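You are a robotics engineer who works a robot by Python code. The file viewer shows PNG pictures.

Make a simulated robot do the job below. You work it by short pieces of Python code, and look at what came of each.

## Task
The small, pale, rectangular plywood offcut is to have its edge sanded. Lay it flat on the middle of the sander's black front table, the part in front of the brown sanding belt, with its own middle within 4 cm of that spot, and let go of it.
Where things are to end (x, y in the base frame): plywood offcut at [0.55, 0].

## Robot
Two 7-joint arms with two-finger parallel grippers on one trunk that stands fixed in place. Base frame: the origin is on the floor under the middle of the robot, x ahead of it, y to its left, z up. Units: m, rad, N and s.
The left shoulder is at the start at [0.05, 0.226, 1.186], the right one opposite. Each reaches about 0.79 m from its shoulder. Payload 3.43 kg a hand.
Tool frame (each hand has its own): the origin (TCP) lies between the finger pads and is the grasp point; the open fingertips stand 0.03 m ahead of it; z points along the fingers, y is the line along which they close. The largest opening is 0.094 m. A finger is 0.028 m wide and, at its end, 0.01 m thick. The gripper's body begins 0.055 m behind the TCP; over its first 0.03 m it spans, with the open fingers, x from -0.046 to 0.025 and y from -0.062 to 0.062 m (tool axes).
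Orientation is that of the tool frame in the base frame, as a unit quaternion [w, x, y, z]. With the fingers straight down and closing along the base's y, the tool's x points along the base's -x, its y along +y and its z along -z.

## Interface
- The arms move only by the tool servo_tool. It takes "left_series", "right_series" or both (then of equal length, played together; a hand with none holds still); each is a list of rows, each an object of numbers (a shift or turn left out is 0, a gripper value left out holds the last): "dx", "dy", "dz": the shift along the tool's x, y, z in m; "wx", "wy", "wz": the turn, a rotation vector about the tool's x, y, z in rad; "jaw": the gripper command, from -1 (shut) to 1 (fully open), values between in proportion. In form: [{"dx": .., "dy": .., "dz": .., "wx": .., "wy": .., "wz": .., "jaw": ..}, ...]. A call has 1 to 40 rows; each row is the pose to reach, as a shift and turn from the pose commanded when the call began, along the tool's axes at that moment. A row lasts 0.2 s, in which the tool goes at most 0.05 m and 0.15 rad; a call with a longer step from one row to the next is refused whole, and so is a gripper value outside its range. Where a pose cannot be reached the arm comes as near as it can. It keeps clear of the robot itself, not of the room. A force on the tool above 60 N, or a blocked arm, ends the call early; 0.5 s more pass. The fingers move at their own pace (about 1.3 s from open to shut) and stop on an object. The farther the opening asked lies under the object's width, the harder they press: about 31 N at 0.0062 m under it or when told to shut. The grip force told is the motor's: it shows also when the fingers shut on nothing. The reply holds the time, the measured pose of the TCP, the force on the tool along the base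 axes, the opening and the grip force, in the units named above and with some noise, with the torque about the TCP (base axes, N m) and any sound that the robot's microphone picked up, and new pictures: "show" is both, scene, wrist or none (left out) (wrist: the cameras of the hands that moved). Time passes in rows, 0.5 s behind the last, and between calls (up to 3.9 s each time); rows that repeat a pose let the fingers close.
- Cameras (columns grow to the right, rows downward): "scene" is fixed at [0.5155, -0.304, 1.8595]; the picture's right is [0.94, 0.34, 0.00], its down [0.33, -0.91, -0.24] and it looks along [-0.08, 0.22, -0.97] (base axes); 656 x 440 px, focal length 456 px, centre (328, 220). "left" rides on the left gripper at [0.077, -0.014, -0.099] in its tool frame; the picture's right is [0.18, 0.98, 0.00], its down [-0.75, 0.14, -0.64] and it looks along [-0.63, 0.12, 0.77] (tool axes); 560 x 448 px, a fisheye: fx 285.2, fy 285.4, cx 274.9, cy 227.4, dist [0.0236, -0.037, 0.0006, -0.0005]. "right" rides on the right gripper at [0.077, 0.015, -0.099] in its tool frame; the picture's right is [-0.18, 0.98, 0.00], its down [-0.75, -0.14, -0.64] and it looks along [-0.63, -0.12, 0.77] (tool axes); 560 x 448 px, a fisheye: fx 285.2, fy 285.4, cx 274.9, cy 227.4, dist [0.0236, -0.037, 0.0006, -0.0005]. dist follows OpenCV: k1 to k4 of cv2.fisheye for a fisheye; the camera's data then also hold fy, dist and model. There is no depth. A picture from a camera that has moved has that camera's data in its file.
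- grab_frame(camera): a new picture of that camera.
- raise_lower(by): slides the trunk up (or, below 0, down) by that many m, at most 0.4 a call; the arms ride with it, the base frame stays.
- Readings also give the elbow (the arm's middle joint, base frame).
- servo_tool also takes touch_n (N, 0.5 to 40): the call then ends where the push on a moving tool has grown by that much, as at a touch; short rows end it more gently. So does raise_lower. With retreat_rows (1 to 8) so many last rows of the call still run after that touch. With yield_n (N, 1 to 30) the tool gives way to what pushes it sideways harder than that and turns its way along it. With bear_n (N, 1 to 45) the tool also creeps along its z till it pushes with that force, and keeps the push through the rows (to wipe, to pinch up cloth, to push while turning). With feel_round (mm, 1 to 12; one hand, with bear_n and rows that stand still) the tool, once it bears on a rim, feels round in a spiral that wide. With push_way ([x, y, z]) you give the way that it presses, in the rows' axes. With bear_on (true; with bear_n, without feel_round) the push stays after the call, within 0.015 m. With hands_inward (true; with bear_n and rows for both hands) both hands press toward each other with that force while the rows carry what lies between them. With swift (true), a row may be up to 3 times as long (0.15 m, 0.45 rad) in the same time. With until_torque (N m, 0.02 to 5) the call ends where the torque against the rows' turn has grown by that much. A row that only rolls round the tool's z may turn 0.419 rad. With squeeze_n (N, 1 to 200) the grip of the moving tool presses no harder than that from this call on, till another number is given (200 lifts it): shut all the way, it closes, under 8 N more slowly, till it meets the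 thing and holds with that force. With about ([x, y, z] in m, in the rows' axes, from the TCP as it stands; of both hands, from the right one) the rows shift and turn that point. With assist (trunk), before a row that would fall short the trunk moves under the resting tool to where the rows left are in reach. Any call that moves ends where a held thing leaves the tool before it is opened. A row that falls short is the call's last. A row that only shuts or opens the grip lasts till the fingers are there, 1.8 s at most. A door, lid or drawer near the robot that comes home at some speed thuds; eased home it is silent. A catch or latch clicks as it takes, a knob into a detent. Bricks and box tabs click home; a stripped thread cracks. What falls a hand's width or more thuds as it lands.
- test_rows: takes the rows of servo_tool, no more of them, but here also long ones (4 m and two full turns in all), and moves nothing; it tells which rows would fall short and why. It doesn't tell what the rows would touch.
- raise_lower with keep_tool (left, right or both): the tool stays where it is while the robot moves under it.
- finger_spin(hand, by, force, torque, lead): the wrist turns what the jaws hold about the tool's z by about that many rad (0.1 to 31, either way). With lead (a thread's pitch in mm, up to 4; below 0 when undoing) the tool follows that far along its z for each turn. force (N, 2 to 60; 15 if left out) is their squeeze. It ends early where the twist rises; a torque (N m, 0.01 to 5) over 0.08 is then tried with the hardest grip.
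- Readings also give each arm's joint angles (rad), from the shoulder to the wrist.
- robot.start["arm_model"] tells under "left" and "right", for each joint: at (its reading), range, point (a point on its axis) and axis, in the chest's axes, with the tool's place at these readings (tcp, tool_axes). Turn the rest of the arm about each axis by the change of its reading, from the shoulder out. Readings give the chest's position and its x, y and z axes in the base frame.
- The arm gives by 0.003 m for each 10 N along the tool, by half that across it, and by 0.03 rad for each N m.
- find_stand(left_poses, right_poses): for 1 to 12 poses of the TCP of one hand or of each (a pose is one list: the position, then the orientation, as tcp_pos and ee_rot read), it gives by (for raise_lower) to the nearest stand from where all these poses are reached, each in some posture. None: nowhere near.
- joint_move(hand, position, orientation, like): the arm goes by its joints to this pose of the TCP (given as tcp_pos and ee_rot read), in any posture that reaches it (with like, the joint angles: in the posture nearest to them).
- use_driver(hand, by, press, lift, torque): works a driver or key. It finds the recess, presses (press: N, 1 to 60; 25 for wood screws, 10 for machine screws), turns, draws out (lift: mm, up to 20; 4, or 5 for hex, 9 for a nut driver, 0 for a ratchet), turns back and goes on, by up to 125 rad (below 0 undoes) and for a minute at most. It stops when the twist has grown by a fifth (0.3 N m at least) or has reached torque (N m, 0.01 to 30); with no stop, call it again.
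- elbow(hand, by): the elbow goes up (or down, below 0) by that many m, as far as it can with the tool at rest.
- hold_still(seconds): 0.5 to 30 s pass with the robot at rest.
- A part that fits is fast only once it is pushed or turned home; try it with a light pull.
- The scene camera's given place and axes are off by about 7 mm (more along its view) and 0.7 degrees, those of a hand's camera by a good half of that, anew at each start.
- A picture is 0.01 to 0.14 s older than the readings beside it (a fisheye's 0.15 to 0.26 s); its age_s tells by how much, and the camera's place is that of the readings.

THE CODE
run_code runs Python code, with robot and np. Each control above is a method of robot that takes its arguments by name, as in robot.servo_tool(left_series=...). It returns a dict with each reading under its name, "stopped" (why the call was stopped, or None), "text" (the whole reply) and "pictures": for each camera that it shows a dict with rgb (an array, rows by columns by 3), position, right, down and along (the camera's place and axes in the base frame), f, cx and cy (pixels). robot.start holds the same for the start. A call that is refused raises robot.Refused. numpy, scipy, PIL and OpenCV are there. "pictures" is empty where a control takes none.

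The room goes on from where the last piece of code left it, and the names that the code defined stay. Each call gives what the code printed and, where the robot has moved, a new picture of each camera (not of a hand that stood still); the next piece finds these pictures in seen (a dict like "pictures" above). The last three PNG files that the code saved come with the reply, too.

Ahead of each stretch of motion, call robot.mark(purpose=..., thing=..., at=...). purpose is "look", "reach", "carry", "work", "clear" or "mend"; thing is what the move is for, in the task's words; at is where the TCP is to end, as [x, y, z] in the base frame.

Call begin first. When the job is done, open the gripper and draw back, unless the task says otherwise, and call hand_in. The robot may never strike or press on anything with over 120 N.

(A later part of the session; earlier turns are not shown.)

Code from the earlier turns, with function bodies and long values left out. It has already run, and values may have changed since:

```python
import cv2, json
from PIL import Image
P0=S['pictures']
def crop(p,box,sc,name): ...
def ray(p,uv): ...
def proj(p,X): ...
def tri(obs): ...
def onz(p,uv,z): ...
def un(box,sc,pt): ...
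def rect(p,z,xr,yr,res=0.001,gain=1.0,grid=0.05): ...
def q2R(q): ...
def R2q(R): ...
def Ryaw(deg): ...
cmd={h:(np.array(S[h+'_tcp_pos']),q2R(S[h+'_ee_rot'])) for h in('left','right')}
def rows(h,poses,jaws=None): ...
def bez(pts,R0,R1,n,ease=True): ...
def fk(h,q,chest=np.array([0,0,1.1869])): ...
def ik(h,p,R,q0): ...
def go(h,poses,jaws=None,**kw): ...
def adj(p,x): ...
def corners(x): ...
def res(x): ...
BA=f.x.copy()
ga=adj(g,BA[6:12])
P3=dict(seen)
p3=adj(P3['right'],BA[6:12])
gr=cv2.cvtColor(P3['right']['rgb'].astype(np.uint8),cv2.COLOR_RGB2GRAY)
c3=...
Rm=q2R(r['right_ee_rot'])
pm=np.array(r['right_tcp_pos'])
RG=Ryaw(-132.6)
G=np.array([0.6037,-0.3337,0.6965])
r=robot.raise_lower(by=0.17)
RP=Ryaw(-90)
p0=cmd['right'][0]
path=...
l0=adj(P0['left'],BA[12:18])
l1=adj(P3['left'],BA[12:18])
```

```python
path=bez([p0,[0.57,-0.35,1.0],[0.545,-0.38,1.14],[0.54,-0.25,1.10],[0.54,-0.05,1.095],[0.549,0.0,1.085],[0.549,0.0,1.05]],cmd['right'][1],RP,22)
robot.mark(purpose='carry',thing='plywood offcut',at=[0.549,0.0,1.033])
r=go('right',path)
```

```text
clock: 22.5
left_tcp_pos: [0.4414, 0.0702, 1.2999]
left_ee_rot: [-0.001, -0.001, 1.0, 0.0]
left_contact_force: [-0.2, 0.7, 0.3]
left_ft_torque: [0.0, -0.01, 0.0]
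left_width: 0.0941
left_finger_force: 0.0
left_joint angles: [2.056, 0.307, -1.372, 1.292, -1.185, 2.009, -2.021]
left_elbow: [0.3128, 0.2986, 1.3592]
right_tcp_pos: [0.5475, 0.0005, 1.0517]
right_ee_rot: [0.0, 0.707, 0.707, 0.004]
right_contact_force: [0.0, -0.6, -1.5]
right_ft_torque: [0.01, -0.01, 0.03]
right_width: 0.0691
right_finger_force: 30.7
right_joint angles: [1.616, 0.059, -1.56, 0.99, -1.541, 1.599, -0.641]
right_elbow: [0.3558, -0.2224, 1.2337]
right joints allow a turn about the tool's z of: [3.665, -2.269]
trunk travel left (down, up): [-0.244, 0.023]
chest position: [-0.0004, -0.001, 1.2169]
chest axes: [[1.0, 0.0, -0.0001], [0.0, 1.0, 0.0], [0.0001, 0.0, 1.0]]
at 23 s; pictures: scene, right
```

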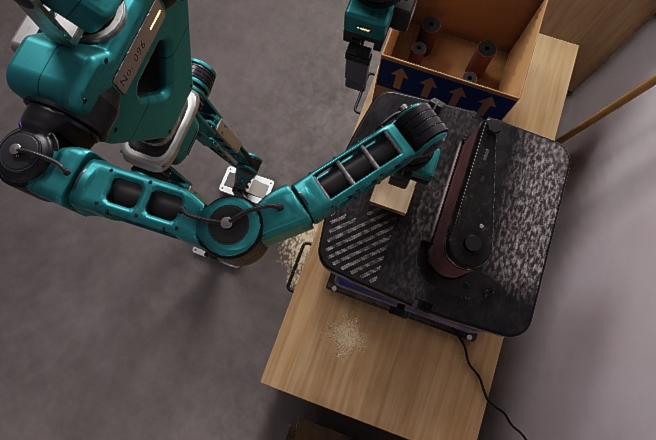

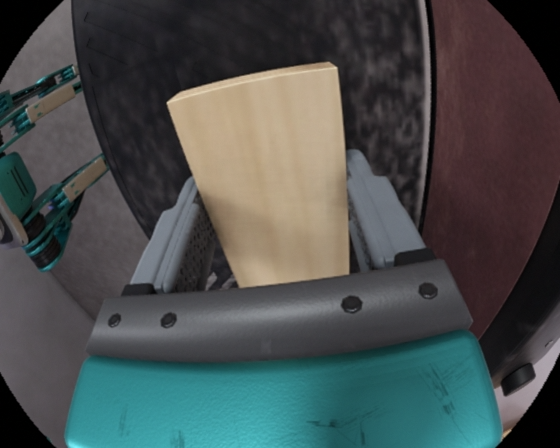

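```python
r=go('right',bez([cmd['right'][0],[0.5495,0,1.024]],RP,RP,9,ease=False),touch_n=3)
```

```text
clock: 25.1
left_tcp_pos: [0.4413, 0.0703, 1.2999]
left_ee_rot: [-0.001, -0.001, 1.0, 0.0]
left_contact_force: [0.2, 0.4, -1.4]
left_ft_torque: [0.02, 0.04, 0.0]
left_width: 0.0941
left_finger_force: 0.0
left_joint angles: [2.056, 0.307, -1.372, 1.292, -1.185, 2.009, -2.021]
left_elbow: [0.3128, 0.2986, 1.3592]
right_tcp_pos: [0.5474, 0.0003, 1.0272]
right_ee_rot: [0.0, 0.707, 0.707, 0.003]
right_contact_force: [1.0, 0.9, 0.1]
right_ft_torque: [-0.07, 0.03, 0.01]
right_width: 0.0691
right_finger_force: 30.4
right_joint angles: [1.576, 0.059, -1.58, 0.988, -1.562, 1.56, -0.642]
right_elbow: [0.3552, -0.224, 1.2167]
right joints allow a turn about the tool's z of: [3.665, -2.269]
trunk travel left (down, up): [-0.244, 0.023]
chest position: [-0.0005, -0.001, 1.2169]
chest axes: [[1.0, 0.0, 0.0], [0.0, 1.0, 0.0], [0.0, 0.0, 1.0]]
stopped in row 9 (right hand): the force on the tool changed by as much as was asked; the commanded pose now lies on the row's line, as far along as the tool got
at 25 s; pictures: scene, right
```

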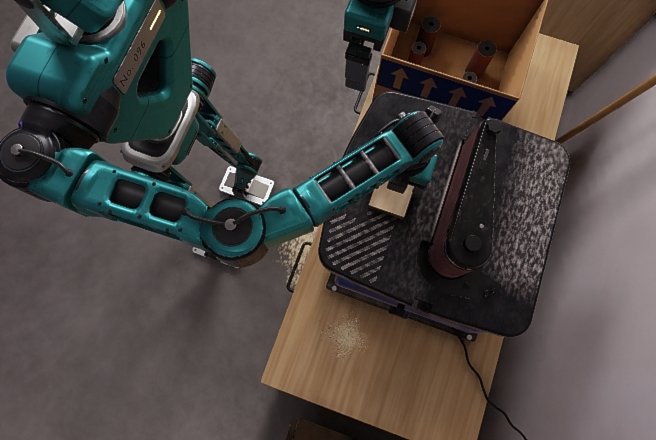

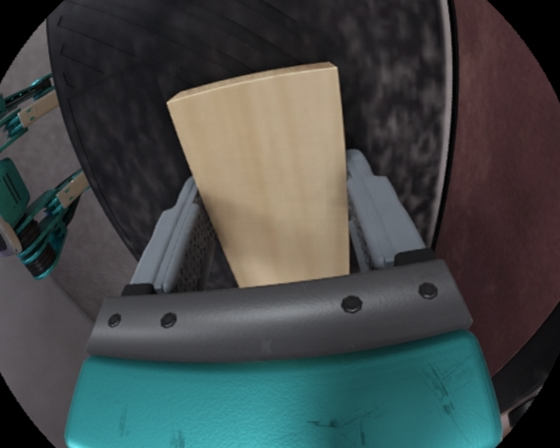

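```python
E=[0.47,-0.16,1.18]
robot.mark(purpose='clear',thing='plywood offcut',at=E)
r=go('right',[cmd['right']],[1])
if not r['stopped'] and r['right_width']>0.088:
    p0,R0=cmd['right']
    path=bez([p0,p0+[0,0,0.09],p0+[-0.01,-0.02,0.14],E],R0,R0,11)
    t=robot.test_rows(right_series=rows('right',path))['text'];print(t)
    if 'every row' in t: r=go('right',path)
gs=robot.grab_frame(camera='scene')['pictures']['scene'];gl=robot.grab_frame(camera='left')['pictures']['left']
Image.fromarray(np.hstack([rect(p,1.011,(0.40,0.72),(-0.22,0.22),res=0.0006,gain=1.2) for p in (adj(gs,BA[:6]),adj(gl,BA[12:18]))])).save('c.png')
Image.fromarray(gl['rgb'].astype(np.uint8)).save('b.png')
```

```text
clock: 25.9
left_tcp_pos: [0.4413, 0.0703, 1.2999]
left_ee_rot: [-0.001, -0.001, 1.0, 0.0]
left_contact_force: [-0.4, 0.2, -0.8]
left_mean force: [0.05, 0.11, -0.15]
left_ft_torque: [0.0, 0.01, 0.02]
left_width: 0.0941
left_finger_force: 0.0
left_joint angles: [2.056, 0.307, -1.372, 1.292, -1.185, 2.009, -2.021]
left_elbow: [0.3128, 0.2986, 1.3592]
right_tcp_pos: [0.5474, 0.0003, 1.0272]
right_ee_rot: [0.0, 0.707, 0.707, 0.003]
right_contact_force: [-0.7, -0.2, 0.1]
right_mean force: [-0.14, 0.16, 0.01]
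right_ft_torque: [-0.01, 0.03, 0.01]
right_width: 0.0942
right_finger_force: 0.0
right_joint angles: [1.576, 0.059, -1.58, 0.986, -1.562, 1.562, -0.642]
right_elbow: [0.3552, -0.224, 1.2167]
right joints allow a turn about the tool's z of: [3.665, -2.269]
trunk travel left (down, up): [-0.244, 0.023]
chest position: [-0.0005, -0.001, 1.2169]
chest axes: [[1.0, 0.0, 0.0], [0.0, 1.0, 0.0], [0.0, 0.0, 1.0]]
every row is in reach
clock: 28.6
left_tcp_pos: [0.4413, 0.0703, 1.2999]
left_ee_rot: [-0.001, -0.001, 1.0, 0.0]
left_contact_force: [0.3, 0.5, 0.2]
left_ft_torque: [-0.01, -0.02, -0.02]
left_width: 0.0941
left_finger_force: 0.1
left_joint angles: [2.054, 0.309, -1.372, 1.293, -1.185, 2.007, -2.021]
left_elbow: [0.3108, 0.2989, 1.3596]
right_tcp_pos: [0.4698, -0.1599, 1.181]
right_ee_rot: [0.0, 0.707, 0.707, 0.004]
right_contact_force: [-0.5, -0.2, -0.6]
right_ft_torque: [-0.01, 0.01, 0.02]
right_width: 0.0942
right_finger_force: 0.1
right_joint angles: [1.862, 0.625, -1.482, 1.571, -1.33, 1.819, -0.583]
right_elbow: [0.2987, -0.3886, 1.2893]
right joints allow a turn about the tool's z of: [3.665, -2.443]
trunk travel left (down, up): [-0.244, 0.023]
chest position: [-0.0014, 0.0001, 1.2182]
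chest axes: [[1.0, 0.0, 0.0], [0.0, 1.0, 0.0], [0.0, 0.0, 1.0]]
at 29 s; pictures: scene, right, c.png, b.png
```

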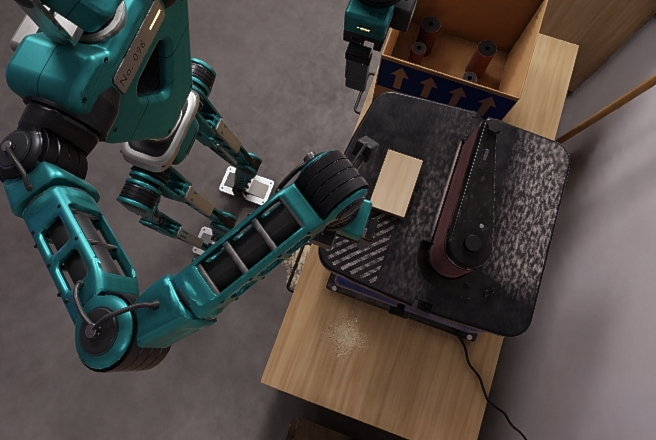

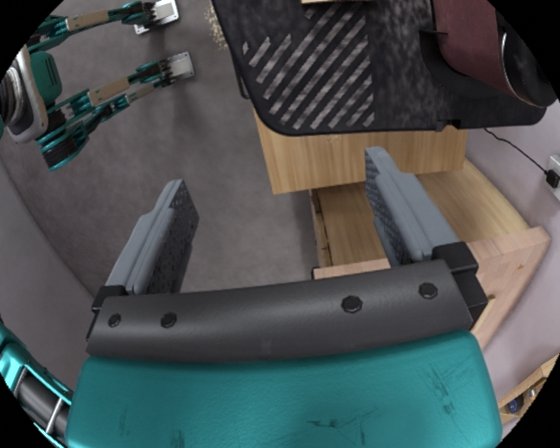

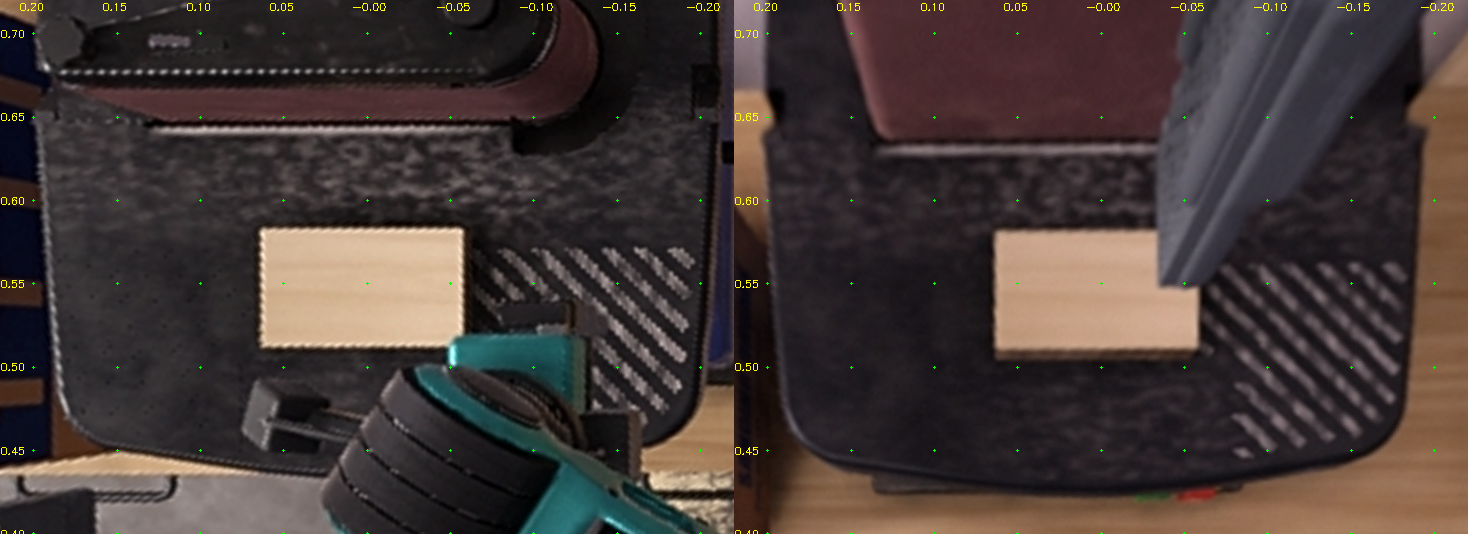

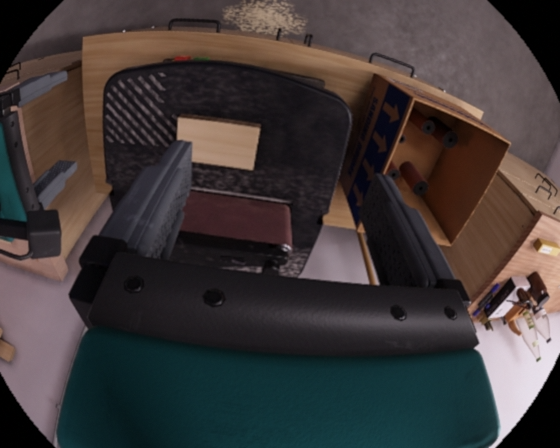

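Request:
hand_in()

```text
Handed in.
```

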